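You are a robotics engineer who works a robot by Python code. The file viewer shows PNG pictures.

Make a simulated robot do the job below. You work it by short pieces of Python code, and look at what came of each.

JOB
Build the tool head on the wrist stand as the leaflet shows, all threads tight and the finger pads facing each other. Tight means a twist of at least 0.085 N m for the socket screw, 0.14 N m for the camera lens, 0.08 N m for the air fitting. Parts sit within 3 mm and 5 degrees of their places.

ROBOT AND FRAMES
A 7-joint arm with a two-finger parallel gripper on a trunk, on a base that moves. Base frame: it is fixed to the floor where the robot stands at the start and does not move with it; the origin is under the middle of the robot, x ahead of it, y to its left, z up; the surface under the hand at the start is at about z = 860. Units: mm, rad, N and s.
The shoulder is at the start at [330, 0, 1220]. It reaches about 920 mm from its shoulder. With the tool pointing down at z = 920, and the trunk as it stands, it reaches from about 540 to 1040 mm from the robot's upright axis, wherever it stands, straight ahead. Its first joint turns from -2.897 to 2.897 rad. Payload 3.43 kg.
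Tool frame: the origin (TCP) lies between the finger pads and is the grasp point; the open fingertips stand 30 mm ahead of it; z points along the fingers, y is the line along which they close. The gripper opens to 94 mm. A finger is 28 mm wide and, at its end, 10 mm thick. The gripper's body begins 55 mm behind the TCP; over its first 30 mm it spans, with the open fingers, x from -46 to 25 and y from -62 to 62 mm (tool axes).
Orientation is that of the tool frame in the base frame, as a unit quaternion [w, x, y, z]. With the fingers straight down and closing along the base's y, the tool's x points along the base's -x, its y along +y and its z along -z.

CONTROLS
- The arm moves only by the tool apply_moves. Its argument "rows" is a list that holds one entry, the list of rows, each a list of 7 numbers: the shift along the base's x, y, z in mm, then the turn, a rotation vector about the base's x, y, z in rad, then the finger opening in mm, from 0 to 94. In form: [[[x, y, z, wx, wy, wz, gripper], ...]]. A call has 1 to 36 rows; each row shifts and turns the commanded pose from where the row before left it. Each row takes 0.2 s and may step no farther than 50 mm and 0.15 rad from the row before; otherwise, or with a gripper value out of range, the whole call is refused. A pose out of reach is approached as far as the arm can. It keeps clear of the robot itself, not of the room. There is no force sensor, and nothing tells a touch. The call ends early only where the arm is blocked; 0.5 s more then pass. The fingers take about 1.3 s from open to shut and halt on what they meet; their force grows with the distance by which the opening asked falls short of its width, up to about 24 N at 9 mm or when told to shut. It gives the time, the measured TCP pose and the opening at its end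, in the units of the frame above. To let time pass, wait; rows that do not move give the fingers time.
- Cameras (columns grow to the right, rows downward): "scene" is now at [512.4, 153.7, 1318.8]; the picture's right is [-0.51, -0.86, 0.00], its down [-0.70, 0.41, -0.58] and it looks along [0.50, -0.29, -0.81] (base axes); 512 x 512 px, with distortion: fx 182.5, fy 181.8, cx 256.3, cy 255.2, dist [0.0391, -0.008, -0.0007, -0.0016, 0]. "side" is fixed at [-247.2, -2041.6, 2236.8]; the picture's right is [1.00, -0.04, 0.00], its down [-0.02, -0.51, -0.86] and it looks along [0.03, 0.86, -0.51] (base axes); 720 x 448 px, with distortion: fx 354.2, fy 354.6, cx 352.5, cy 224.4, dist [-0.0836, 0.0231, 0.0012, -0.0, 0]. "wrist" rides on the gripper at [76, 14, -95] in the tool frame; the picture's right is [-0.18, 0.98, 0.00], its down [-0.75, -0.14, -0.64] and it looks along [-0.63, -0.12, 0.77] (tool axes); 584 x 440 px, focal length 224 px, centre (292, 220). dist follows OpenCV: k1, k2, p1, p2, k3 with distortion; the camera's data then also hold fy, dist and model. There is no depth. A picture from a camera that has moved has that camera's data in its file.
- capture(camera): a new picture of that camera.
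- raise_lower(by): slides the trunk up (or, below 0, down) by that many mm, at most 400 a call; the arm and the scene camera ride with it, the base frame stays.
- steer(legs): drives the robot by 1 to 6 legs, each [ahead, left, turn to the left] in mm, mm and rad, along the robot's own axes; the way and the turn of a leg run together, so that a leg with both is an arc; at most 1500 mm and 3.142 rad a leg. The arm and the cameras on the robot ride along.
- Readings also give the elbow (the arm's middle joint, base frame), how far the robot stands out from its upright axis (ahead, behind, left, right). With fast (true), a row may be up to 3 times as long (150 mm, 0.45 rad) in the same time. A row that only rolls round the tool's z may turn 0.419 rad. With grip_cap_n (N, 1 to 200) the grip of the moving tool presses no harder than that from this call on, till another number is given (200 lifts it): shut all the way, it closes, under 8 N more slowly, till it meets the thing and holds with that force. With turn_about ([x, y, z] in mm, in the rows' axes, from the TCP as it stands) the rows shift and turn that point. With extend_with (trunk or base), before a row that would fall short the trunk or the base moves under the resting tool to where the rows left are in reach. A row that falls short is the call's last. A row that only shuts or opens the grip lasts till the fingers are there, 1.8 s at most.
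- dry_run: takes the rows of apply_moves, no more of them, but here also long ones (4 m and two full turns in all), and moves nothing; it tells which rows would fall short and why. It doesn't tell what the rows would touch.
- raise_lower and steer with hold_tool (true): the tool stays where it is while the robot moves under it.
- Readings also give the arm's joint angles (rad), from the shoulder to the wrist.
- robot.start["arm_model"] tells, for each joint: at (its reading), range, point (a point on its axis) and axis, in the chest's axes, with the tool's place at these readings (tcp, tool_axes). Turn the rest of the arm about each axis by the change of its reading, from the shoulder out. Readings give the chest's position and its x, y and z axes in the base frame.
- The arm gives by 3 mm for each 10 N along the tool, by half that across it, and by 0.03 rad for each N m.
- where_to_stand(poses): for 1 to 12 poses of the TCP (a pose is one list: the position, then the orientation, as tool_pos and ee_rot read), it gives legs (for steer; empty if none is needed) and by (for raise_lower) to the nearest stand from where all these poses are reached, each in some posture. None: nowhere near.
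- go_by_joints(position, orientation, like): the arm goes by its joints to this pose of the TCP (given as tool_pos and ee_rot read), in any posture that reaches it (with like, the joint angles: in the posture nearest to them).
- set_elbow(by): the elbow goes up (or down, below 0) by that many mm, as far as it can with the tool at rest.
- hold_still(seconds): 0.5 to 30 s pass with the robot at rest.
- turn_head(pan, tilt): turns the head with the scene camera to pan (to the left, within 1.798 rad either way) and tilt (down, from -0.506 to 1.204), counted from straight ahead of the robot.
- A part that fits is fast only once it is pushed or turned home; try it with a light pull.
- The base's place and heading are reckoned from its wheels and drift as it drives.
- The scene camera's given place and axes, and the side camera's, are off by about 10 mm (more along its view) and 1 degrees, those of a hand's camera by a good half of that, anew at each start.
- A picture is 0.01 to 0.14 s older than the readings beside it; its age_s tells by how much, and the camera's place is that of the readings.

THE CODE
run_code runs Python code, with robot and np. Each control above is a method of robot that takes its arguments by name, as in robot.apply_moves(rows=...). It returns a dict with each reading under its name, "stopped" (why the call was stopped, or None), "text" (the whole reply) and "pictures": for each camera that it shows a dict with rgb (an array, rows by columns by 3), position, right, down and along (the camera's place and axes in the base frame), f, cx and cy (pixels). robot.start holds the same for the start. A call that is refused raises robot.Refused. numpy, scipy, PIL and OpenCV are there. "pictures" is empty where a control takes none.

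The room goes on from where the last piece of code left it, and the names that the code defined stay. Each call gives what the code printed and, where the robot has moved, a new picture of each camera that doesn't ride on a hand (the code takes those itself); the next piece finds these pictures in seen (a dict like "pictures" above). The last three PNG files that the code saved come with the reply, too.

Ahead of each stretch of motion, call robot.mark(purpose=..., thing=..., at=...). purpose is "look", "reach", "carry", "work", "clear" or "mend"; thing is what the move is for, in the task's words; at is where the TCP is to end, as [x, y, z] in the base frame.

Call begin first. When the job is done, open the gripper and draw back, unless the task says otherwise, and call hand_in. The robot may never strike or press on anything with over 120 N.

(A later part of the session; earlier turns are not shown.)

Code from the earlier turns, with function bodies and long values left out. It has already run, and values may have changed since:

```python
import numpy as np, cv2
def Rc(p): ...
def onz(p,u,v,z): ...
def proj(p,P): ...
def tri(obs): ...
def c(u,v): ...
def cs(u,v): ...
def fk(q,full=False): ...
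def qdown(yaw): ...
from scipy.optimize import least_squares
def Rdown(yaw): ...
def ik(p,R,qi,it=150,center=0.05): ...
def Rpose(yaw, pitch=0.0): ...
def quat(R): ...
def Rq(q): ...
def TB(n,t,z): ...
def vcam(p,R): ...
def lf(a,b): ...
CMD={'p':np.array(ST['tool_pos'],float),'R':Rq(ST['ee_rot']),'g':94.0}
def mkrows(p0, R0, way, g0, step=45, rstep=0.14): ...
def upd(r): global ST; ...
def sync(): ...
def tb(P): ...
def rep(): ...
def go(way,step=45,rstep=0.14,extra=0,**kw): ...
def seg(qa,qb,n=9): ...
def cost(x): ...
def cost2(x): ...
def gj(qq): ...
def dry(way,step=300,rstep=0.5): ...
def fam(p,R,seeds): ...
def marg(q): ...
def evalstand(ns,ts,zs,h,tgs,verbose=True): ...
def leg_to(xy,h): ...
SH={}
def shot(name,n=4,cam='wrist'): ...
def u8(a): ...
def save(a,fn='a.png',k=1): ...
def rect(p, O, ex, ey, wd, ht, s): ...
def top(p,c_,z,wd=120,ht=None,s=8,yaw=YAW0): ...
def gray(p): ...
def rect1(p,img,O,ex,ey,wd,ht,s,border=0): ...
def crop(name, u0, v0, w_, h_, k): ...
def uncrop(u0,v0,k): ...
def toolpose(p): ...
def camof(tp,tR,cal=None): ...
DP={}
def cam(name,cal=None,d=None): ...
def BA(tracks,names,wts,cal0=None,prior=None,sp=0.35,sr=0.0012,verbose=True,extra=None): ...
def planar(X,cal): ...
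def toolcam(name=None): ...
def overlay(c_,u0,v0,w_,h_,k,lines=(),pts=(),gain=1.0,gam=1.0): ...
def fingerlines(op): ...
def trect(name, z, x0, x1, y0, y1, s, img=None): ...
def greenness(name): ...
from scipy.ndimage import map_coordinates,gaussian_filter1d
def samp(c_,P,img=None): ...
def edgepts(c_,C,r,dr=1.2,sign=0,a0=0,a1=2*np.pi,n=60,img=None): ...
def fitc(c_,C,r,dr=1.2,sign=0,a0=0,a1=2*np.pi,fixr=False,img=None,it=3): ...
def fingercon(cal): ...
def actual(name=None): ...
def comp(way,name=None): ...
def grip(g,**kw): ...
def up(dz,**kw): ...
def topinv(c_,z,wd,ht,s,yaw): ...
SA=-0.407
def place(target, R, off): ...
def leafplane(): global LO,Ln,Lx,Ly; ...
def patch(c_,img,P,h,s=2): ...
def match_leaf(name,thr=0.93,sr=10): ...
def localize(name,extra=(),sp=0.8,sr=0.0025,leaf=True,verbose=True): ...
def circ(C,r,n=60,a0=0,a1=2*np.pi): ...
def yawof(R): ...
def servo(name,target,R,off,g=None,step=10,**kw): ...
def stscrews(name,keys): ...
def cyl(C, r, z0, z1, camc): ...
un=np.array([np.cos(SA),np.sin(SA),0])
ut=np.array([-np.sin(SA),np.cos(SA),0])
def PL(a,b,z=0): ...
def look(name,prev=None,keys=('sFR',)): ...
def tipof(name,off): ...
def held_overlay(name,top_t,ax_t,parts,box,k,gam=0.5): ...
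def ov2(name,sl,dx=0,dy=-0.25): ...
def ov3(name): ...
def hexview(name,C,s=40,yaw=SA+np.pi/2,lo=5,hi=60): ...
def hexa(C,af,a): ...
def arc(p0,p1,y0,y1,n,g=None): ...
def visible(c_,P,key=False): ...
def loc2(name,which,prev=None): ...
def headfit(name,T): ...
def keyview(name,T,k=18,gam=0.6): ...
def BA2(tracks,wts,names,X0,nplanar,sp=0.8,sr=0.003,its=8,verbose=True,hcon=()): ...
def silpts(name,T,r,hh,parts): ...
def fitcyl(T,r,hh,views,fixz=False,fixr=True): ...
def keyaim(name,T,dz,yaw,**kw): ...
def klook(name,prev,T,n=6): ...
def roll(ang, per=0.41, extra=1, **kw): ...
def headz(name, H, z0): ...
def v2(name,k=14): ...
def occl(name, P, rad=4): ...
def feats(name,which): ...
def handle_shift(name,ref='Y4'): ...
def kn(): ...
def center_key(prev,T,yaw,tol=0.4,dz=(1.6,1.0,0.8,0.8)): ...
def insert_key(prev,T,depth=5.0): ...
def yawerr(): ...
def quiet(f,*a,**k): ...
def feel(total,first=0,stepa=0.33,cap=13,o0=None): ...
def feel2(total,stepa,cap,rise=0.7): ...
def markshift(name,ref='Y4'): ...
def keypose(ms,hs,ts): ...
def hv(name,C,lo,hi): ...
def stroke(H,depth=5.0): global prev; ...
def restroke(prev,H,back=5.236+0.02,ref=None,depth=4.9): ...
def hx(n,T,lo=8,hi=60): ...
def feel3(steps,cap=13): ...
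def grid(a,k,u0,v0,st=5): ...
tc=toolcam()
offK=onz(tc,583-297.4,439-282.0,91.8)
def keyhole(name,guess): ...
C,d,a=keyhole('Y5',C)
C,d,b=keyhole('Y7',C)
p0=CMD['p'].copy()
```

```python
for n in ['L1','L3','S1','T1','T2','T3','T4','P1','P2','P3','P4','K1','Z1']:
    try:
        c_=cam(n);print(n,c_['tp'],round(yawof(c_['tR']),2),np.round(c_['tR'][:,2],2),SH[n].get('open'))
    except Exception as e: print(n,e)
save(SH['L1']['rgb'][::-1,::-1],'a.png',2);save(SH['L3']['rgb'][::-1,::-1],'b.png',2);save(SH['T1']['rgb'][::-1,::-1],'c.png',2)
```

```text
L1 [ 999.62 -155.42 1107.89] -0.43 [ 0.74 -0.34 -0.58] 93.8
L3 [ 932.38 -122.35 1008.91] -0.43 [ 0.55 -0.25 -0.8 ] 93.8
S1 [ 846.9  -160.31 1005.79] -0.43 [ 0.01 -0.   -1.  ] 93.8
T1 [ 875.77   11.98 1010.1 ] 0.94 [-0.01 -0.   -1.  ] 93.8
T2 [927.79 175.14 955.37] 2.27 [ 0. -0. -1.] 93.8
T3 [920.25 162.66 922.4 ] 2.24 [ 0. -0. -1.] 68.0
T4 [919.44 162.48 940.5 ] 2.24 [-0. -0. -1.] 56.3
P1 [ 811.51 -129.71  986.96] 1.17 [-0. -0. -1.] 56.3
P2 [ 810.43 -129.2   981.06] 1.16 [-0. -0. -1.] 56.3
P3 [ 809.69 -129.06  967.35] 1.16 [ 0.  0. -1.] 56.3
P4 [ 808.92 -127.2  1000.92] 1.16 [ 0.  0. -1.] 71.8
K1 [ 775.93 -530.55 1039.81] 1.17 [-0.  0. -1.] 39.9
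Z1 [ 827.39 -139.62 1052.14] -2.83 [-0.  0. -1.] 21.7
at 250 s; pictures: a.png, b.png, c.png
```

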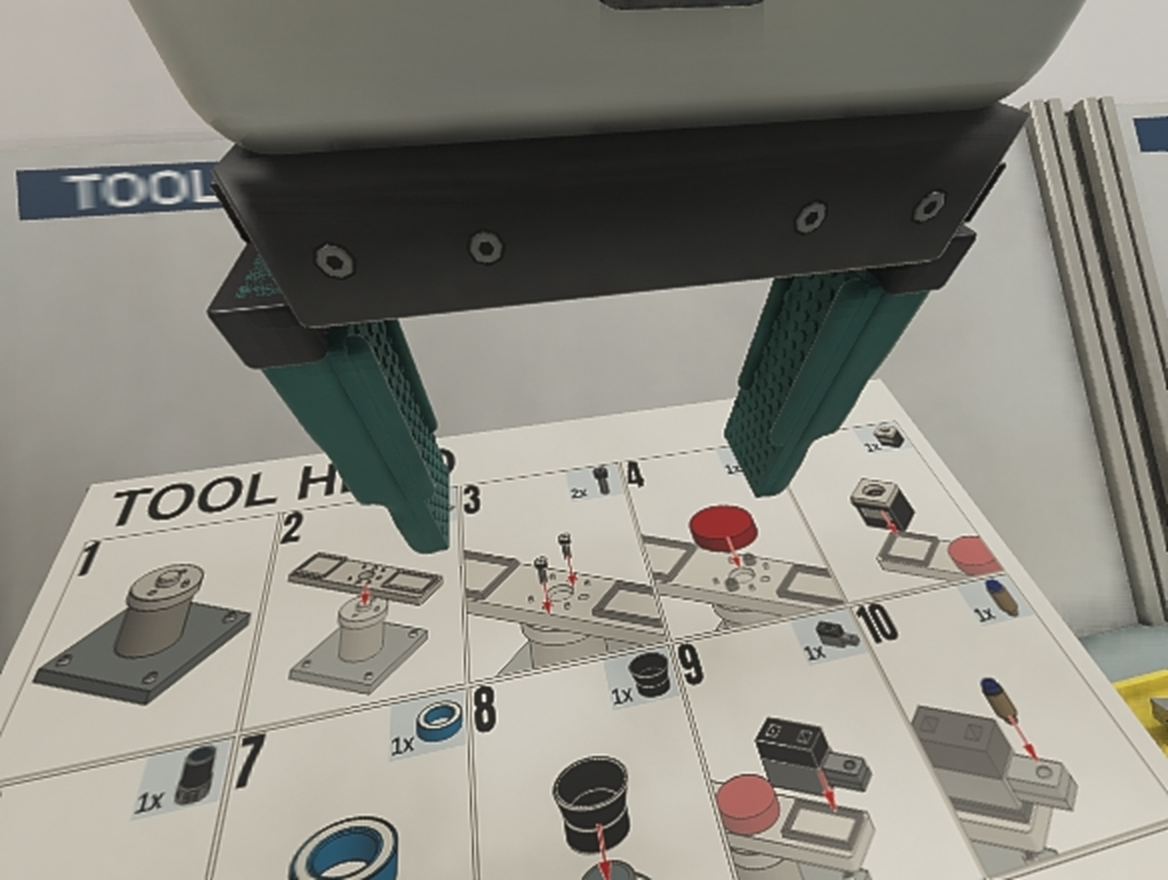

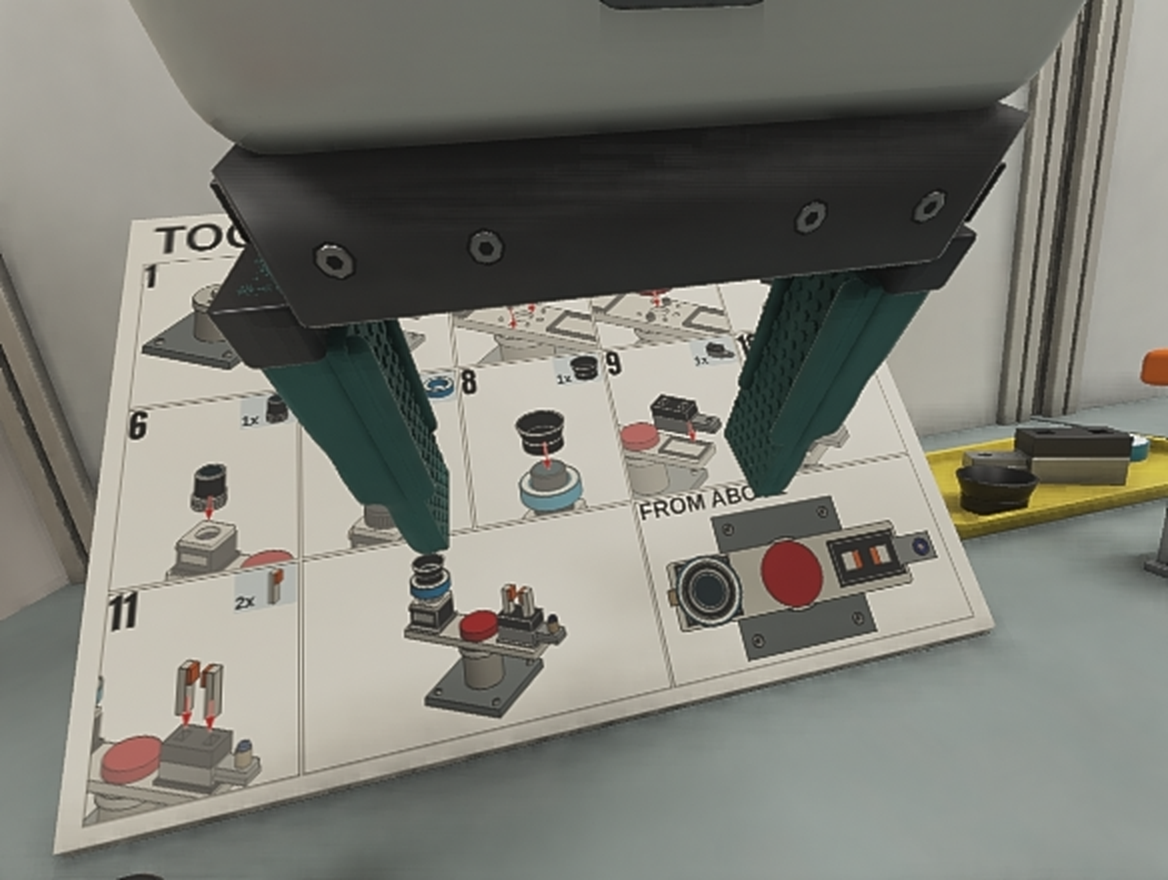

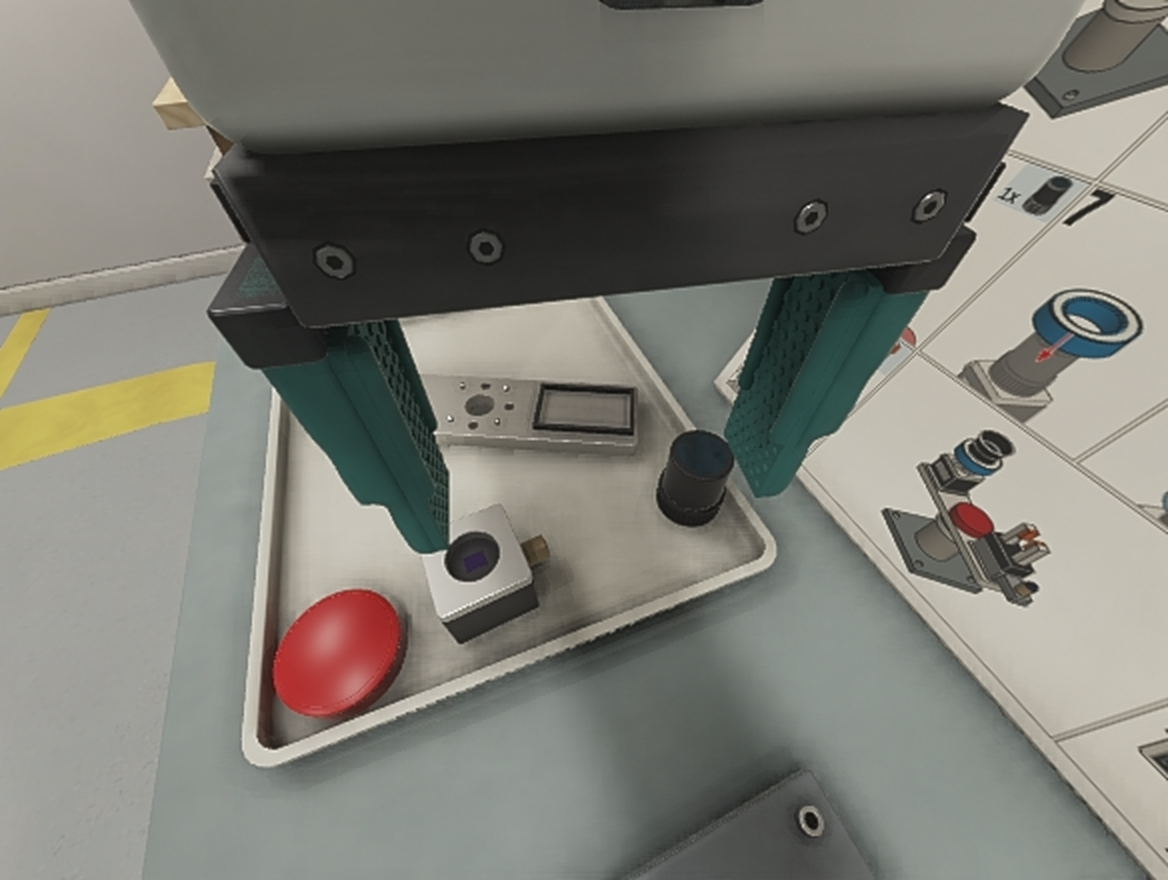

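```python
robot.mark(purpose='clear',thing='hex key',at=[838,-452,1040])
grip(50)
p0=CMD['p'].copy()
go([(p0+[0,0,40],None,70),(p0+[-2,6,88],None,94)],extra=2)
shot('Y9',6);save(SH['Y9']['rgb'][::-1,::-1],'a.png',2)
```

```text
t 251.4 tcp [ 839.9 -463.1  955.8] err [-0.67 -3.95 -0.2 ] rerr(mrad) [ 7.83 -1.63 -2.83] open 49.4 q [-1.49 -0.95  1.69  1.34  0.95 -1.53  0.38] stopped None
t 252.7 tcp [ 839.2 -454.  1044.1] err [ 0.63 -0.85  0.1 ] rerr(mrad) [ 5.87 -1.22 -4.79] open 94.1 q [-1.44 -1.02  1.76  1.54  1.01 -1.71  0.47] stopped None
at 253 s; pictures: scene, side, a.png
```

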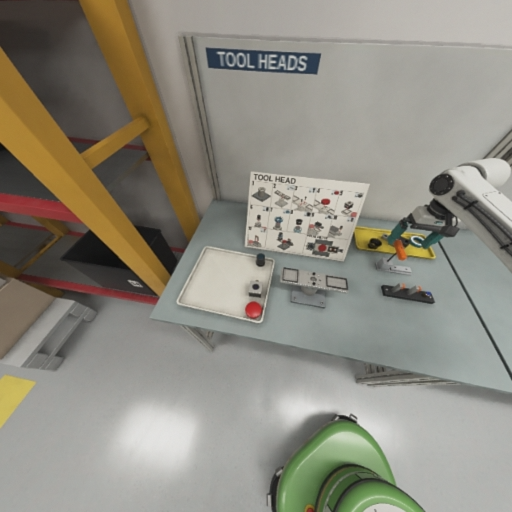

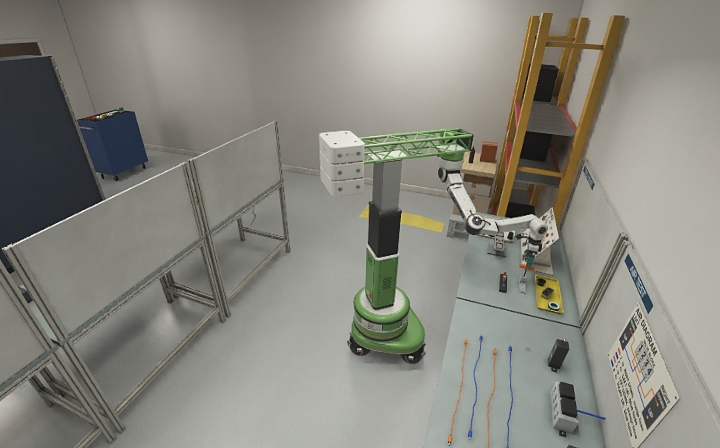

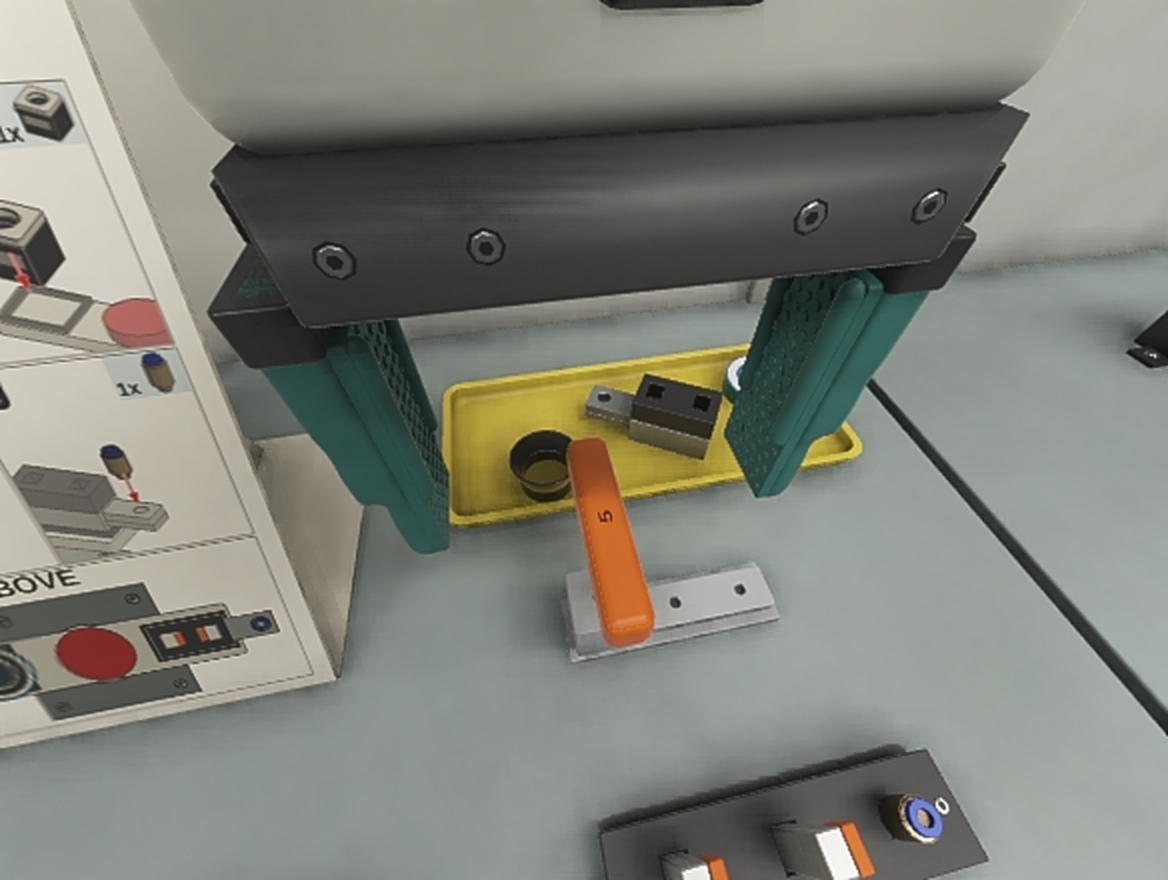

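```python
vis=[]
for n in SH:
    if n=='tmp' or 'q' not in SH[n]: continue
    c_=cam(n);u=proj(c_,[768,92,878])[0]
    depth=(np.array([768,92,878])-c_['position'])@c_['along'] if 'along' in c_ else 1
    if 20<u[0]<564 and 20<u[1]<420 and depth>0:
        px=SH[n]['rgb'][int(u[1]),int(u[0])]
        if px[0]>1.6*px[1]: vis.append(n);print(n,u.round(),round(depth),c_['position'].round(),n in DP)
ims=[u8(top(cam(n),[790,80],878,160,160,3,SA)) for n in ['T1','T2','T4','S1','Z1','P4']]
save(np.vstack([np.hstack(ims[:3]),np.hstack(ims[3:])]))
```

```text
T1 [428. 115.] 209 [ 814.  -40. 1100.] True
T2 [504. 171.] 185 [ 964.  103. 1045.] True
T3 [518. 196.] 161 [ 954.   89. 1012.] True
T4 [499. 181.] 174 [ 953.   89. 1030.] False
P1 [404. 263.] 307 [ 763. -195. 1077.] True
P2 [406. 265.] 302 [ 761. -194. 1071.] True
P3 [410. 273.] 292 [ 760. -194. 1057.] True
A1 [415. 254.] 315 [ 779. -203. 1089.] True
A2 [414. 258.] 313 [ 778. -205. 1082.] True
A3 [420. 266.] 301 [ 776. -203. 1071.] True
A4 [420. 266.] 300 [ 777. -203. 1068.] True
A5 [421. 266.] 299 [ 778. -203. 1068.] False
A6 [413. 253.] 317 [ 777. -202. 1091.] True
B1 [378. 226.] 335 [ 732. -210. 1069.] True
B2 [380. 230.] 330 [ 733. -209. 1062.] True
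B3 [381. 235.] 326 [ 733. -209. 1055.] True
B5 [380. 233.] 328 [ 733. -209. 1059.] True
B60 [380. 233.] 327 [ 732. -209. 1057.] True
B61 [380. 234.] 326 [ 733. -209. 1054.] True
B7 [381. 237.] 322 [ 733. -209. 1049.] True
Z1 [ 93. 152.] 274 [ 909. -134. 1141.] True
Z2 [48. 73.] 218 [ 901. -105. 1137.] True
Z3 [45. 72.] 215 [ 901. -104. 1136.] True
Z4 [45. 72.] 215 [ 900. -104. 1136.] True
Z5 [196. 243.] 366 [ 888. -190. 1135.] True
Z6 [396. 235.] 354 [ 779. -204. 1134.] True
Z10 [122. 190.] 302 [ 905. -151. 1137.] True
Z12 [124. 192.] 304 [ 907. -150. 1137.] True
Z13 [123. 190.] 303 [ 907. -151. 1136.] True
Z14 [122. 192.] 300 [ 907. -151. 1132.] True
Z16 [119. 186.] 299 [ 908. -149. 1135.] True
Z17 [116. 189.] 294 [ 908. -148. 1131.] True
Z19 [115. 184.] 293 [ 908. -146. 1133.] True
Z20 [112. 186.] 289 [ 908. -146. 1130.] True
Z22 [115. 183.] 293 [ 908. -147. 1132.] True
Z23 [112. 186.] 289 [ 908. -146. 1129.] True
Z25 [139. 207.] 317 [ 905. -160. 1134.] True
Z26 [137. 208.] 314 [ 905. -159. 1131.] True
Z28 [76. 52.] 220 [ 868.  -93. 1153.] True
Z29 [123. 168.] 286 [ 871. -139. 1139.] True
Z30 [120. 170.] 281 [ 871. -138. 1134.] True
Z32 [119. 168.] 281 [ 872. -137. 1137.] True
Z33 [119. 167.] 281 [ 871. -137. 1137.] True
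Z34 [120. 167.] 281 [ 871. -136. 1137.] True
Z35 [119. 167.] 281 [ 871. -137. 1137.] True
Z36 [117. 168.] 278 [ 872. -136. 1133.] True
Z38 [117. 163.] 278 [ 871. -135. 1136.] True
Z39 [117. 164.] 278 [ 872. -135. 1136.] True
Z40 [117. 163.] 277 [ 871. -134. 1136.] True
Z41 [117. 164.] 278 [ 871. -135. 1136.] True
Z42 [117. 164.] 279 [ 873. -135. 1136.] True
Z43 [117. 166.] 279 [ 872. -136. 1135.] True
Z51 [387. 229.] 348 [ 737. -186. 1134.] True
Z54 [73. 74.] 221 [ 871. -101. 1140.] True
Z55 [70. 75.] 218 [ 871. -100. 1136.] True
Z56 [70. 75.] 218 [ 871.  -99. 1135.] True
Z57 [69. 74.] 217 [ 870. -100. 1135.] True
Z58 [68. 75.] 216 [ 870. -100. 1134.] True
Z60 [105. 148.] 266 [ 874. -128. 1137.] True
Z61 [104. 149.] 263 [ 873. -126. 1134.] True
Z62 [102. 151.] 261 [ 874. -128. 1130.] True
Z64 [364. 240.] 363 [ 749. -192. 1135.] True
Z65 [365. 241.] 362 [ 749. -192. 1133.] True
Z66 [365. 242.] 360 [ 750. -193. 1130.] True
Z67 [420. 208.] 316 [ 724. -169. 1129.] True
at 253 s; pictures: a.png
```

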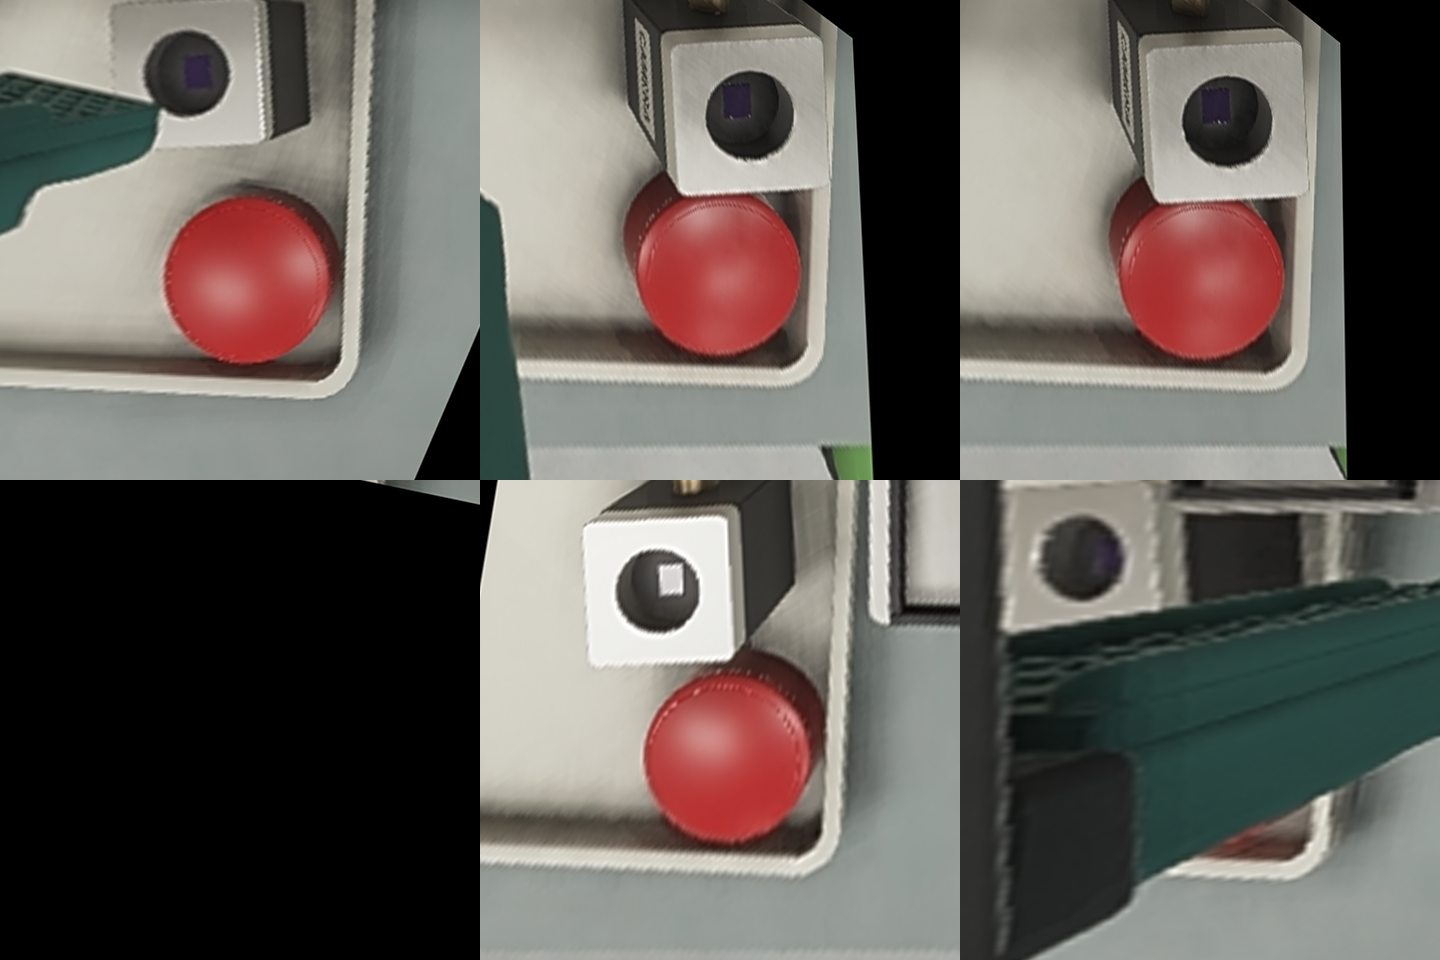

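```python
def redness(n):
    a=SH[n]['rgb'];return (a[...,0]-a[...,1])/(a[...,0]+a[...,1]+20)
def silh(name,C,r,hh,img,dr=3,a0=0,a1=2*np.pi,n=72):
    # outline points of an upright cylinder's top circle (far half) and bottom circle (near half)
    c_=cam(name);a=np.arctan2(*(np.array(C)-c_['position'])[1::-1])
    far=edgepts(c_,C,r,dr,-1,a-1.4,a+1.4,30,img=img)[0];near=edgepts(c_,np.array(C)-[0,0,hh],r,dr,-1,a+np.pi-1.4,a+np.pi+1.4,30,img=img)[0]
    return c_,far,near
ims=[]
for n in ['T1','T2','Z1','Z28']:
    c_=cam(n);u=np.array([583,439])-proj(c_,[768,92,872])[0]
    u0=int(np.clip(u[0]-60,0,583-120));v0=int(np.clip(u[1]-60,0,439-120))
    ims.append(overlay(c_,u0,v0,120,120,5,cyl([767,92,878],27,878,863,c_)))
save(np.vstack([np.hstack(ims[:2]),np.hstack(ims[2:])]))
```

```text
at 253 s; pictures: a.png
```

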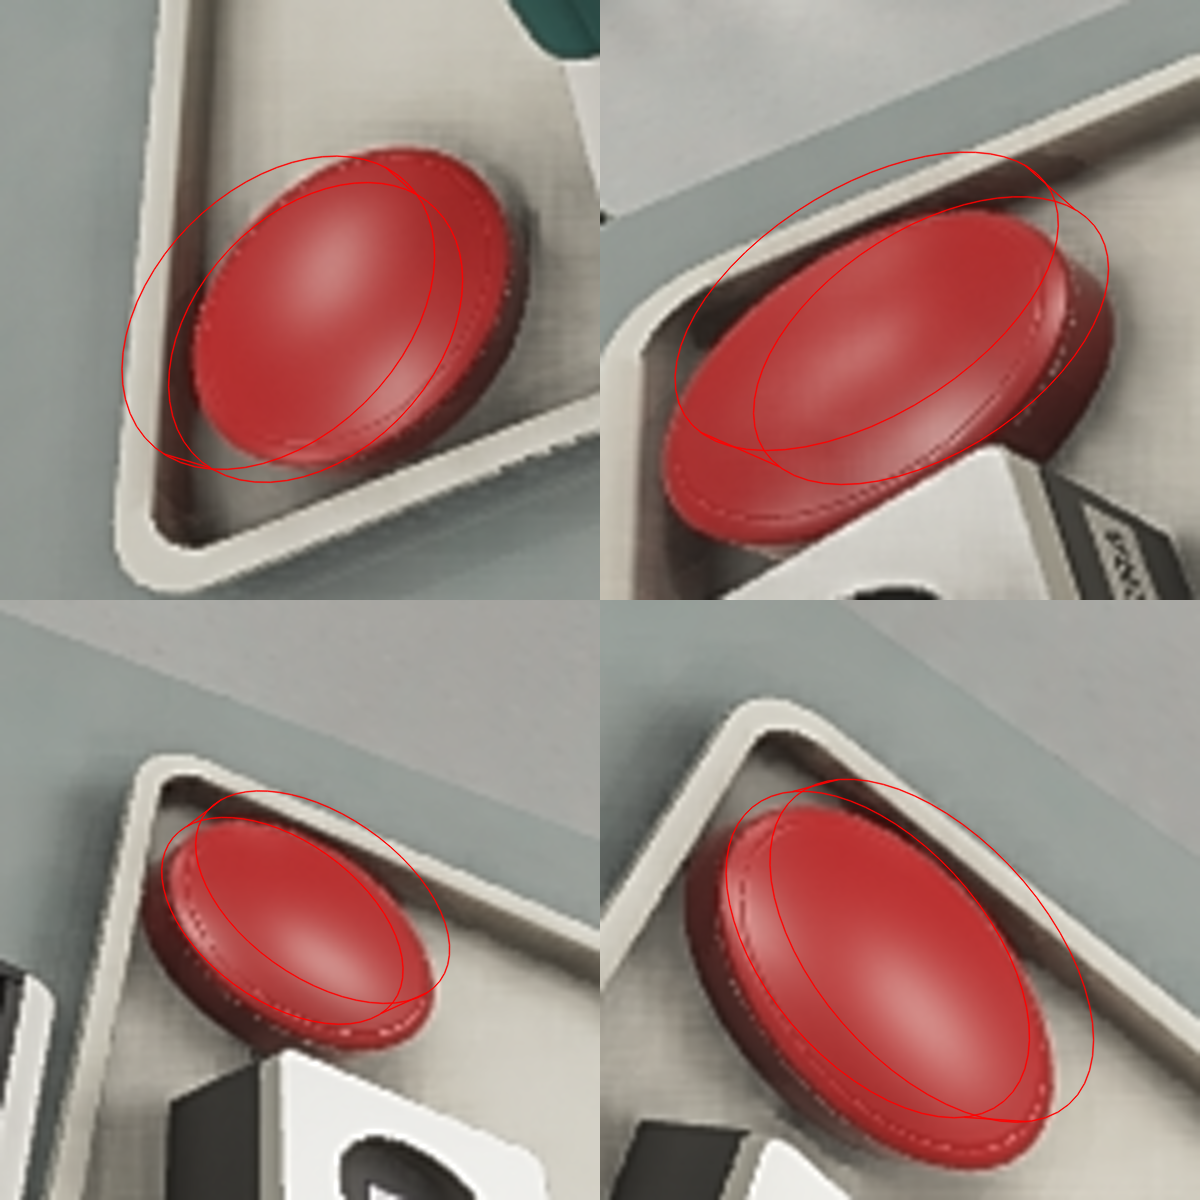

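```python
from scipy.spatial import ConvexHull
from skimage import measure
```

```text
Traceback (most recent call last):
  File "code125", line 2, in <module>
    from skimage import measure
ModuleNotFoundError: No module named 'skimage'
at 253 s; pictures: none, as the robot has not moved
```

```python
from scipy.spatial import ConvexHull
def revpts(C,prof,n=90):
    return np.vstack([circ([C[0],C[1],z],r,n) for r,z in prof])
def hullsd(c_,P,U):
    # signed pixel distance of points U to the convex outline of 3D points P
    H=ConvexHull(proj(c_,P));return (U@H.equations[:,:2].T+H.equations[:,2]).max(1)
def hullline(c_,P):
    H=ConvexHull(proj(c_,P));v=list(H.vertices)+[H.vertices[0]];return P[v]
def outline_pts(c_,P,img,sign,w=4,step=1.5):
    # edge points near the projected outline; sign=-1: img falls outwards
    L=proj(c_,hullline(c_,P));s=np.r_[0,np.cumsum(np.linalg.norm(np.diff(L,axis=0),axis=1))];t=np.arange(0,s[-1],step)
    Q=np.c_[np.interp(t,s,L[:,0]),np.interp(t,s,L[:,1])];Tn=np.roll(Q,-1,0)-np.roll(Q,1,0);Tn/=np.linalg.norm(Tn,axis=1)[:,None];N=np.c_[Tn[:,1],-Tn[:,0]]
    if ((Q-Q.mean(0))*N).sum()<0: N=-N
    rs=np.arange(-w,w+.01,0.1);S=Q[:,None]+N[:,None]*rs[None,:,None]
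    g=gaussian_filter1d(map_coordinates(img,[S[...,1],S[...,0]],order=3,mode='nearest'),5,axis=1,order=1,mode='nearest');g=np.abs(g) if sign==0 else g*sign
    i=g.argmax(1);ok=(i>2)&(i<len(rs)-3)
    return (Q+N*rs[i][:,None])[ok],g.max(1)[ok]
def fitshape(model,x0,views,imgf,sign,ws=(8,3,1.5),free=None,prior=None,fs=0.3):
    x=np.array(x0,float);free=list(range(len(x))) if free is None else free;cs={n:cam(n) for n in views};ims={n:imgf(n) for n in views}
    for w in ws:
        E={n:outline_pts(cs[n],model(x),ims[n],sign,w) for n in views}
        def f(y):
            xx=x.copy();xx[free]=y;P=model(xx)
            o=[hullsd(cs[n],P,E[n][0])*np.sqrt(np.clip(E[n][1]/np.median(E[n][1]),0,1)) for n in views]
            if prior is not None: o.append(prior(xx))
            return np.concatenate(o)
        s_=least_squares(f,x[free],loss='cauchy',f_scale=max(fs,w/6),diff_step=None,x_scale=1.0);x[free]=s_.x
    print('fit',x.round(2),{n:np.median(np.abs(hullsd(cs[n],model(x),E[n][0]))).round(2) for n in views})
    return x
def showfit(P,views,sz=120,k=5,lines=(),gam=1.0,cols=2):
    ims=[]
    for n in views:
        c_=cam(n);u=np.array([583,439])-proj(c_,P.mean(0))[0]
        u0=int(np.clip(u[0]-sz/2,0,584-sz));v0=int(np.clip(u[1]-sz/2,0,440-sz))
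        ims.append(overlay(c_,u0,v0,sz,sz,k,[(hullline(c_,P),(0,255,0))]+list(lines),gam=gam))
    while len(ims)%cols: ims.append(0*ims[0])
    return np.vstack([np.hstack(ims[i:i+cols]) for i in range(0,len(ims),cols)])
capm=lambda x:revpts(x[:2],[(x[2],x[4]),(x[2],x[3]-1),(x[2]-1,x[3])])
xc=fitshape(capm,[778,86,27,878,863],['T1','T2','Z1','Z28','Z2','Z54'],redness,-1)
save(showfit(capm(xc),['T1','T2','Z1','Z28']))
```

```text
fit [776.15  84.87  27.89 876.33 874.11] {'T1': np.float64(0.36), 'T2': np.float64(0.49), 'Z1': np.float64(0.28), 'Z28': np.float64(0.18), 'Z2': np.float64(0.28), 'Z54': np.float64(0.34)}
at 253 s; pictures: a.png
```

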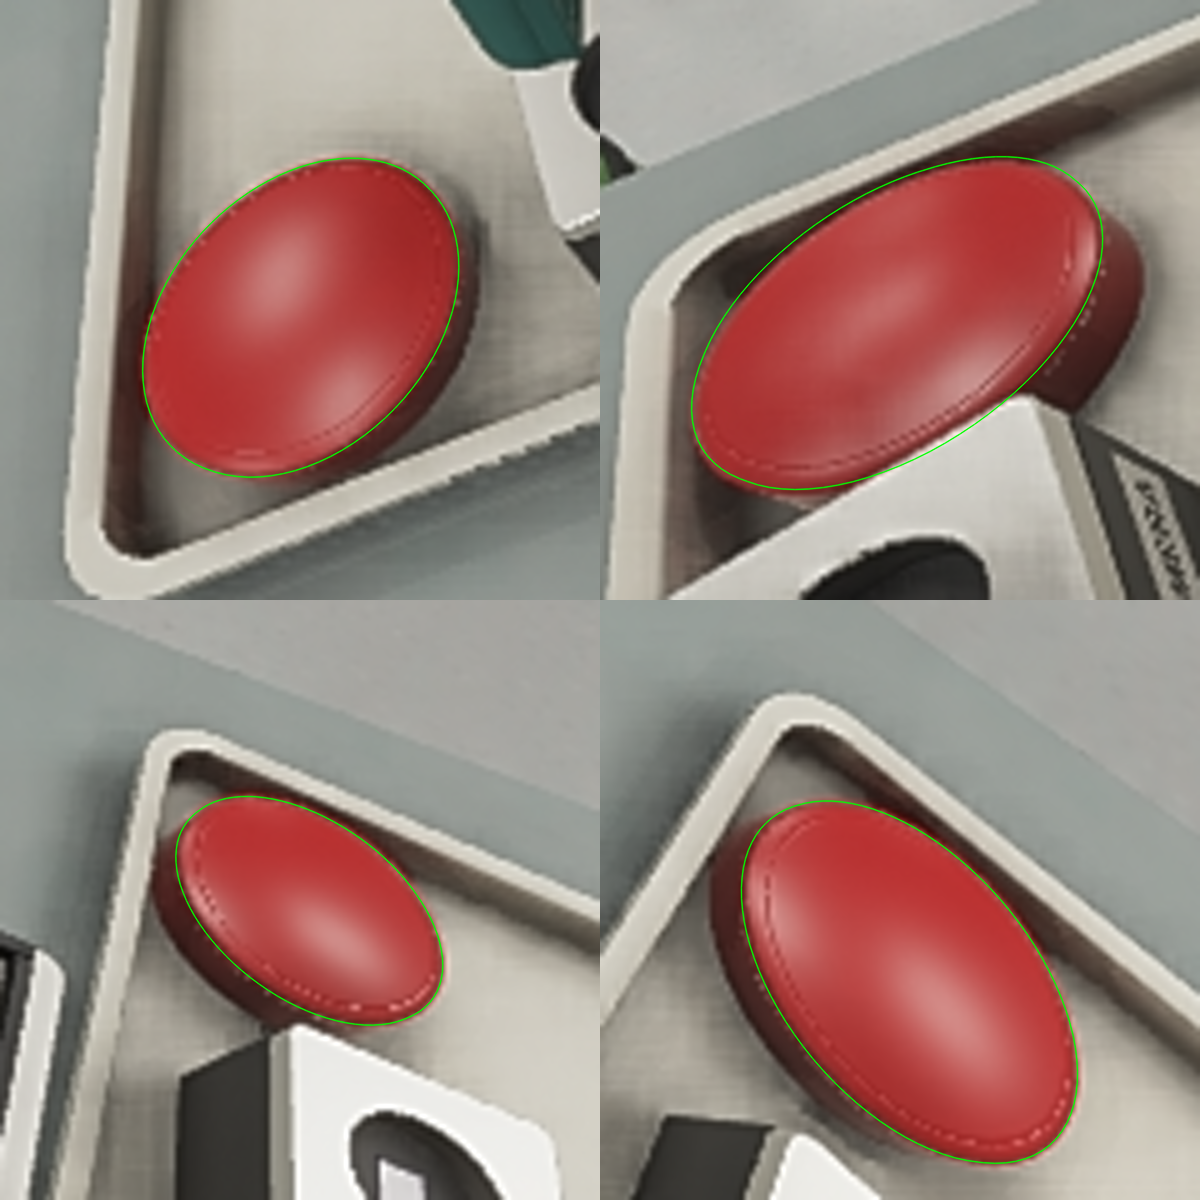

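```python
xc=fitshape(capm,[776.1,84.9,27.9,876.5,863],['T1','T2','Z1','Z28','Z2','Z54'],lambda n:np.clip(redness(n),0,0.2),-1,ws=(3,2,1.5))
save(showfit(capm(xc),['T1','T2','Z1','Z28']),'b.png')
# rim: profiles across front rim and right rim for several views at a test height
def prof(n,z,O,dirv,along,L=24):
    s=np.arange(0,L,0.1);P=np.array([O[0],O[1],z])+s[:,None,None]*dirv+np.linspace(-6,6,7)[None,:,None]*along
    return s,samp(cam(n),P).mean(1)
un3=np.r_[un[:2],0];ut3=np.r_[ut[:2],0]
C0=np.r_[xc[:2],0]
for nm,O,dv,al in [('front',C0+ut3*35-un3*24,-un3,ut3),('right',C0+un3*25-ut3*24,-ut3,un3)]:
    for n in ['T1','T2','Z1','Z28','Z2','Z54','Z5','P1','B1']:
        s,p=prof(n,873,O,dv,al);g=gaussian_filter1d(p,4,order=1)
        i=g.argmax();j=i+g[i:].argmin();c_=cam(n);v=(np.r_[O[:2],873]+dv*s[i]-c_['position']);sl=(v@dv)/-v[2]
        print(nm,n,'rise',round(24+s[i],1),'fall',round(24+s[j],1),'slope',round(sl,2))
```

```text
fit [775.97  85.1   28.2  876.7  862.83] {'T1': np.float64(0.25), 'T2': np.float64(0.59), 'Z1': np.float64(0.31), 'Z28': np.float64(0.29), 'Z2': np.float64(0.29), 'Z54': np.float64(0.3)}
front T1 rise 32.4 fall 38.5 slope 0.52
front T2 rise 31.7 fall 38.2 slope 1.15
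front Z1 rise 32.9 fall 39.3 slope 0.9
front Z28 rise 32.9 fall 39.1 slope 0.67
front Z2 rise 33.4 fall 39.7 slope 0.85
front Z54 rise 33.5 fall 39.7 slope 0.73
front Z5 rise 33.0 fall 39.4 slope 0.94
front P1 rise 32.9 fall 39.0 slope 0.65
front B1 rise 32.8 fall 38.9 slope 0.56
right T1 rise 33.7 fall 39.4 slope -0.29
right T2 rise 33.5 fall 39.7 slope 0.72
right Z1 rise 33.4 fall 39.4 slope -0.43
right Z28 rise 33.6 fall 39.4 slope -0.33
right Z2 rise 33.5 fall 39.2 slope -0.35
right Z54 rise 33.3 fall 39.1 slope -0.37
right Z5 rise 33.0 fall 38.9 slope -0.67
right P1 rise 42.1 fall 47.3 slope -1.08
right B1 rise 33.1 fall 38.7 slope -1.3
at 253 s; pictures: b.png
```

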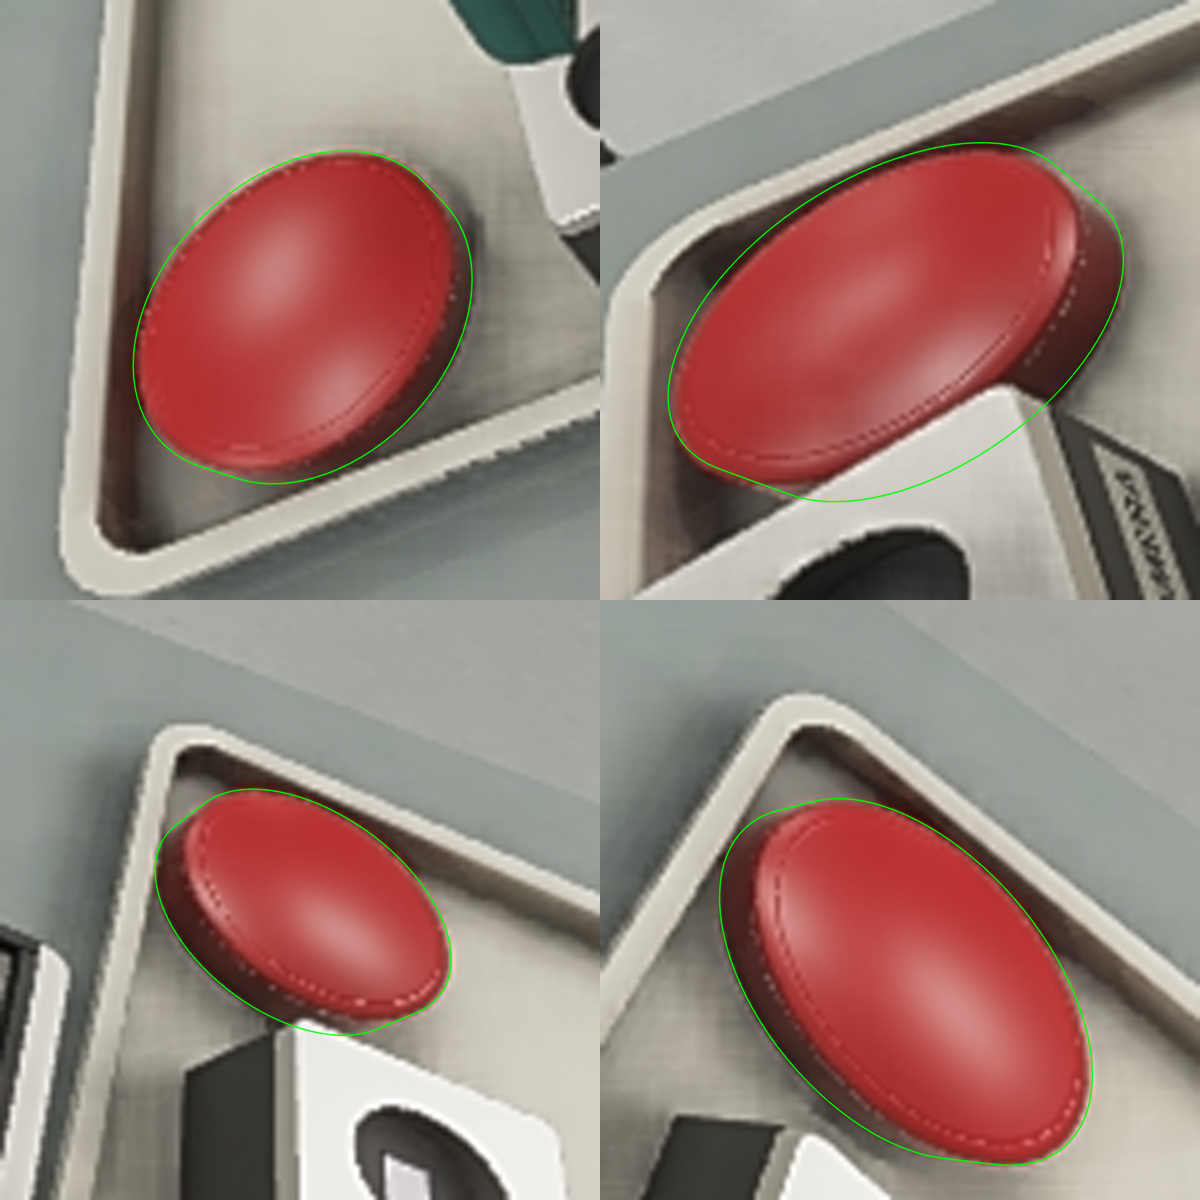

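```python
CAPC=np.array([776.0,85.0,876.7]);yc=0.33;RC=Rpose(yc)
offC=np.array([9.0,0,30-10.2])   # cap top centre in the tool frame
gp=place(CAPC,RC,offC);print(gp)
way=[(np.array([818,-320,1038.]),Rpose(-0.22),80),(np.array([790,-30,1015.]),Rpose(0.2),62),(gp+[0,-6,62],RC,60),(gp+[-1,1,22],RC,60)]
dry(way)
def fingerbox(g,z0=10,z1=30):
    out=[]
    for s in(-1,1):
        out.append(np.array([[14,s*g/2,z1],[-14,s*g/2,z1],[-14,s*(g/2+10),z1],[14,s*(g/2+10),z1],[14,s*g/2,z1]],float))
    return out
def topdraw(c_,ctr,z,wd,s,lines,yaw=None):
    yaw=SA if yaw is None else yaw
    im=u8(top(c_,ctr,z,wd,wd,s,yaw)).copy();up_=np.array([np.cos(yaw),np.sin(yaw)]);ex=np.array([up_[1],-up_[0]])
    for L in lines:
        col=(0,255,0)
        if isinstance(L,tuple): L,col=L
        D=np.array(L)[:,:2]-np.array(ctr[:2]);q=np.c_[(D@ex+wd/2)*s-.5,(wd/2-D@up_)*s-.5]
        cv2.polylines(im,[np.round(q*16).astype(np.int32)],False,col,1,cv2.LINE_AA,4)
    return im
L=[gp+b@RC.T for b in fingerbox(60)]+[circ(CAPC,27.6)]
save(np.hstack([topdraw(cam(n),CAPC,873,130,5,L) for n in ['T1','Z28']]))
```

```text
[784.51  87.92 896.5 ]
4 every row is in reach
at 253 s; pictures: scene, side, a.png
```

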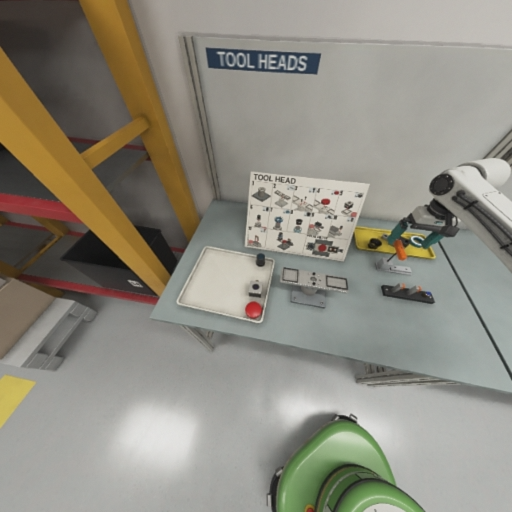

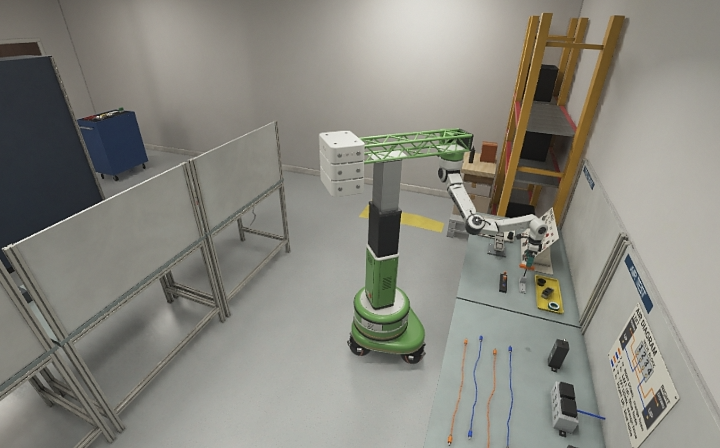

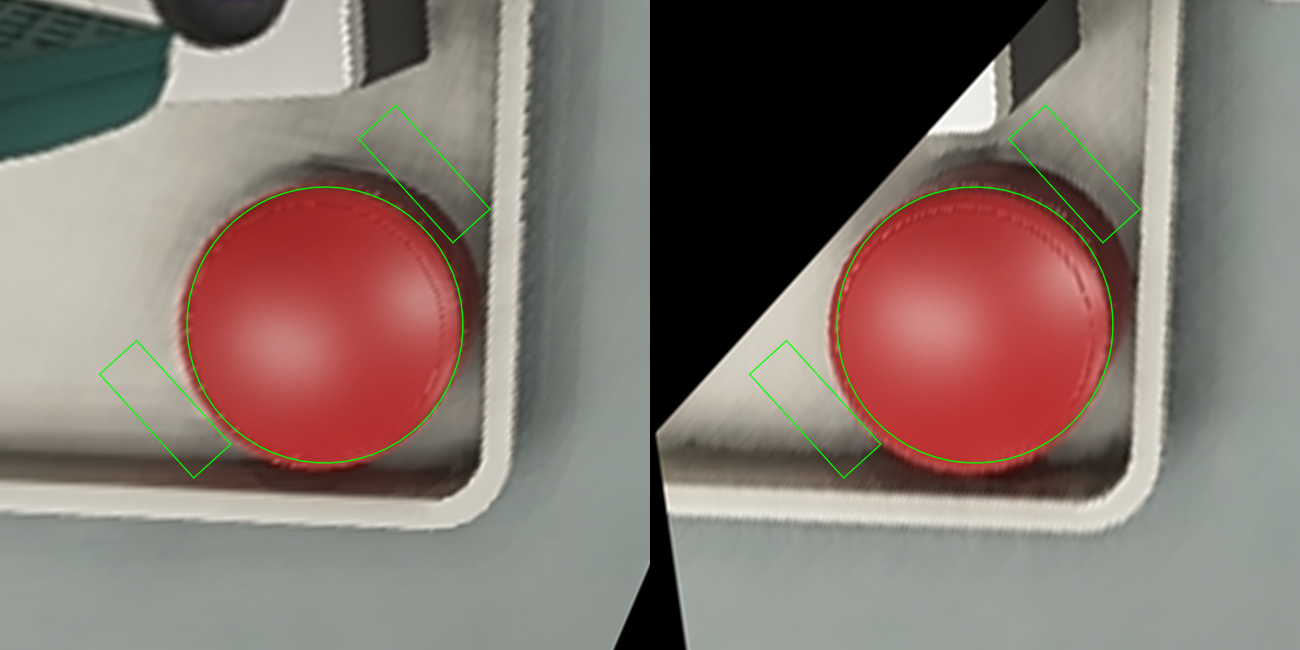

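```python
c_=toolcam('Y9')
im=u8(rect(c_,np.array([13.5,85,-60.]),np.array([0,-1.,0]),np.array([0,0,1.]),170,100,7)).copy()
for y in range(-80,81,10): cv2.line(im,(int((85-y)*7),0),(int((85-y)*7),700),(255,255,0),1);cv2.putText(im,str(y),(int((85-y)*7)+2,690),0,0.45,(255,0,0),1)
for z in range(-50,31,10): cv2.line(im,(0,(z+60)*7),(1190,(z+60)*7),(255,255,0),1);cv2.putText(im,str(z),(2,(z+60)*7-2),0,0.45,(255,0,0),1)
save(im)
ims=[topdraw(cam(n),[844.8,61.7],896,90,5,[]) for n in ['T1','T2','Z1','Z68','Z69','Z5']]
save(np.vstack([np.hstack(ims[:3]),np.hstack(ims[3:])]),'b.png')
```

```text
at 253 s; pictures: a.png, b.png
```

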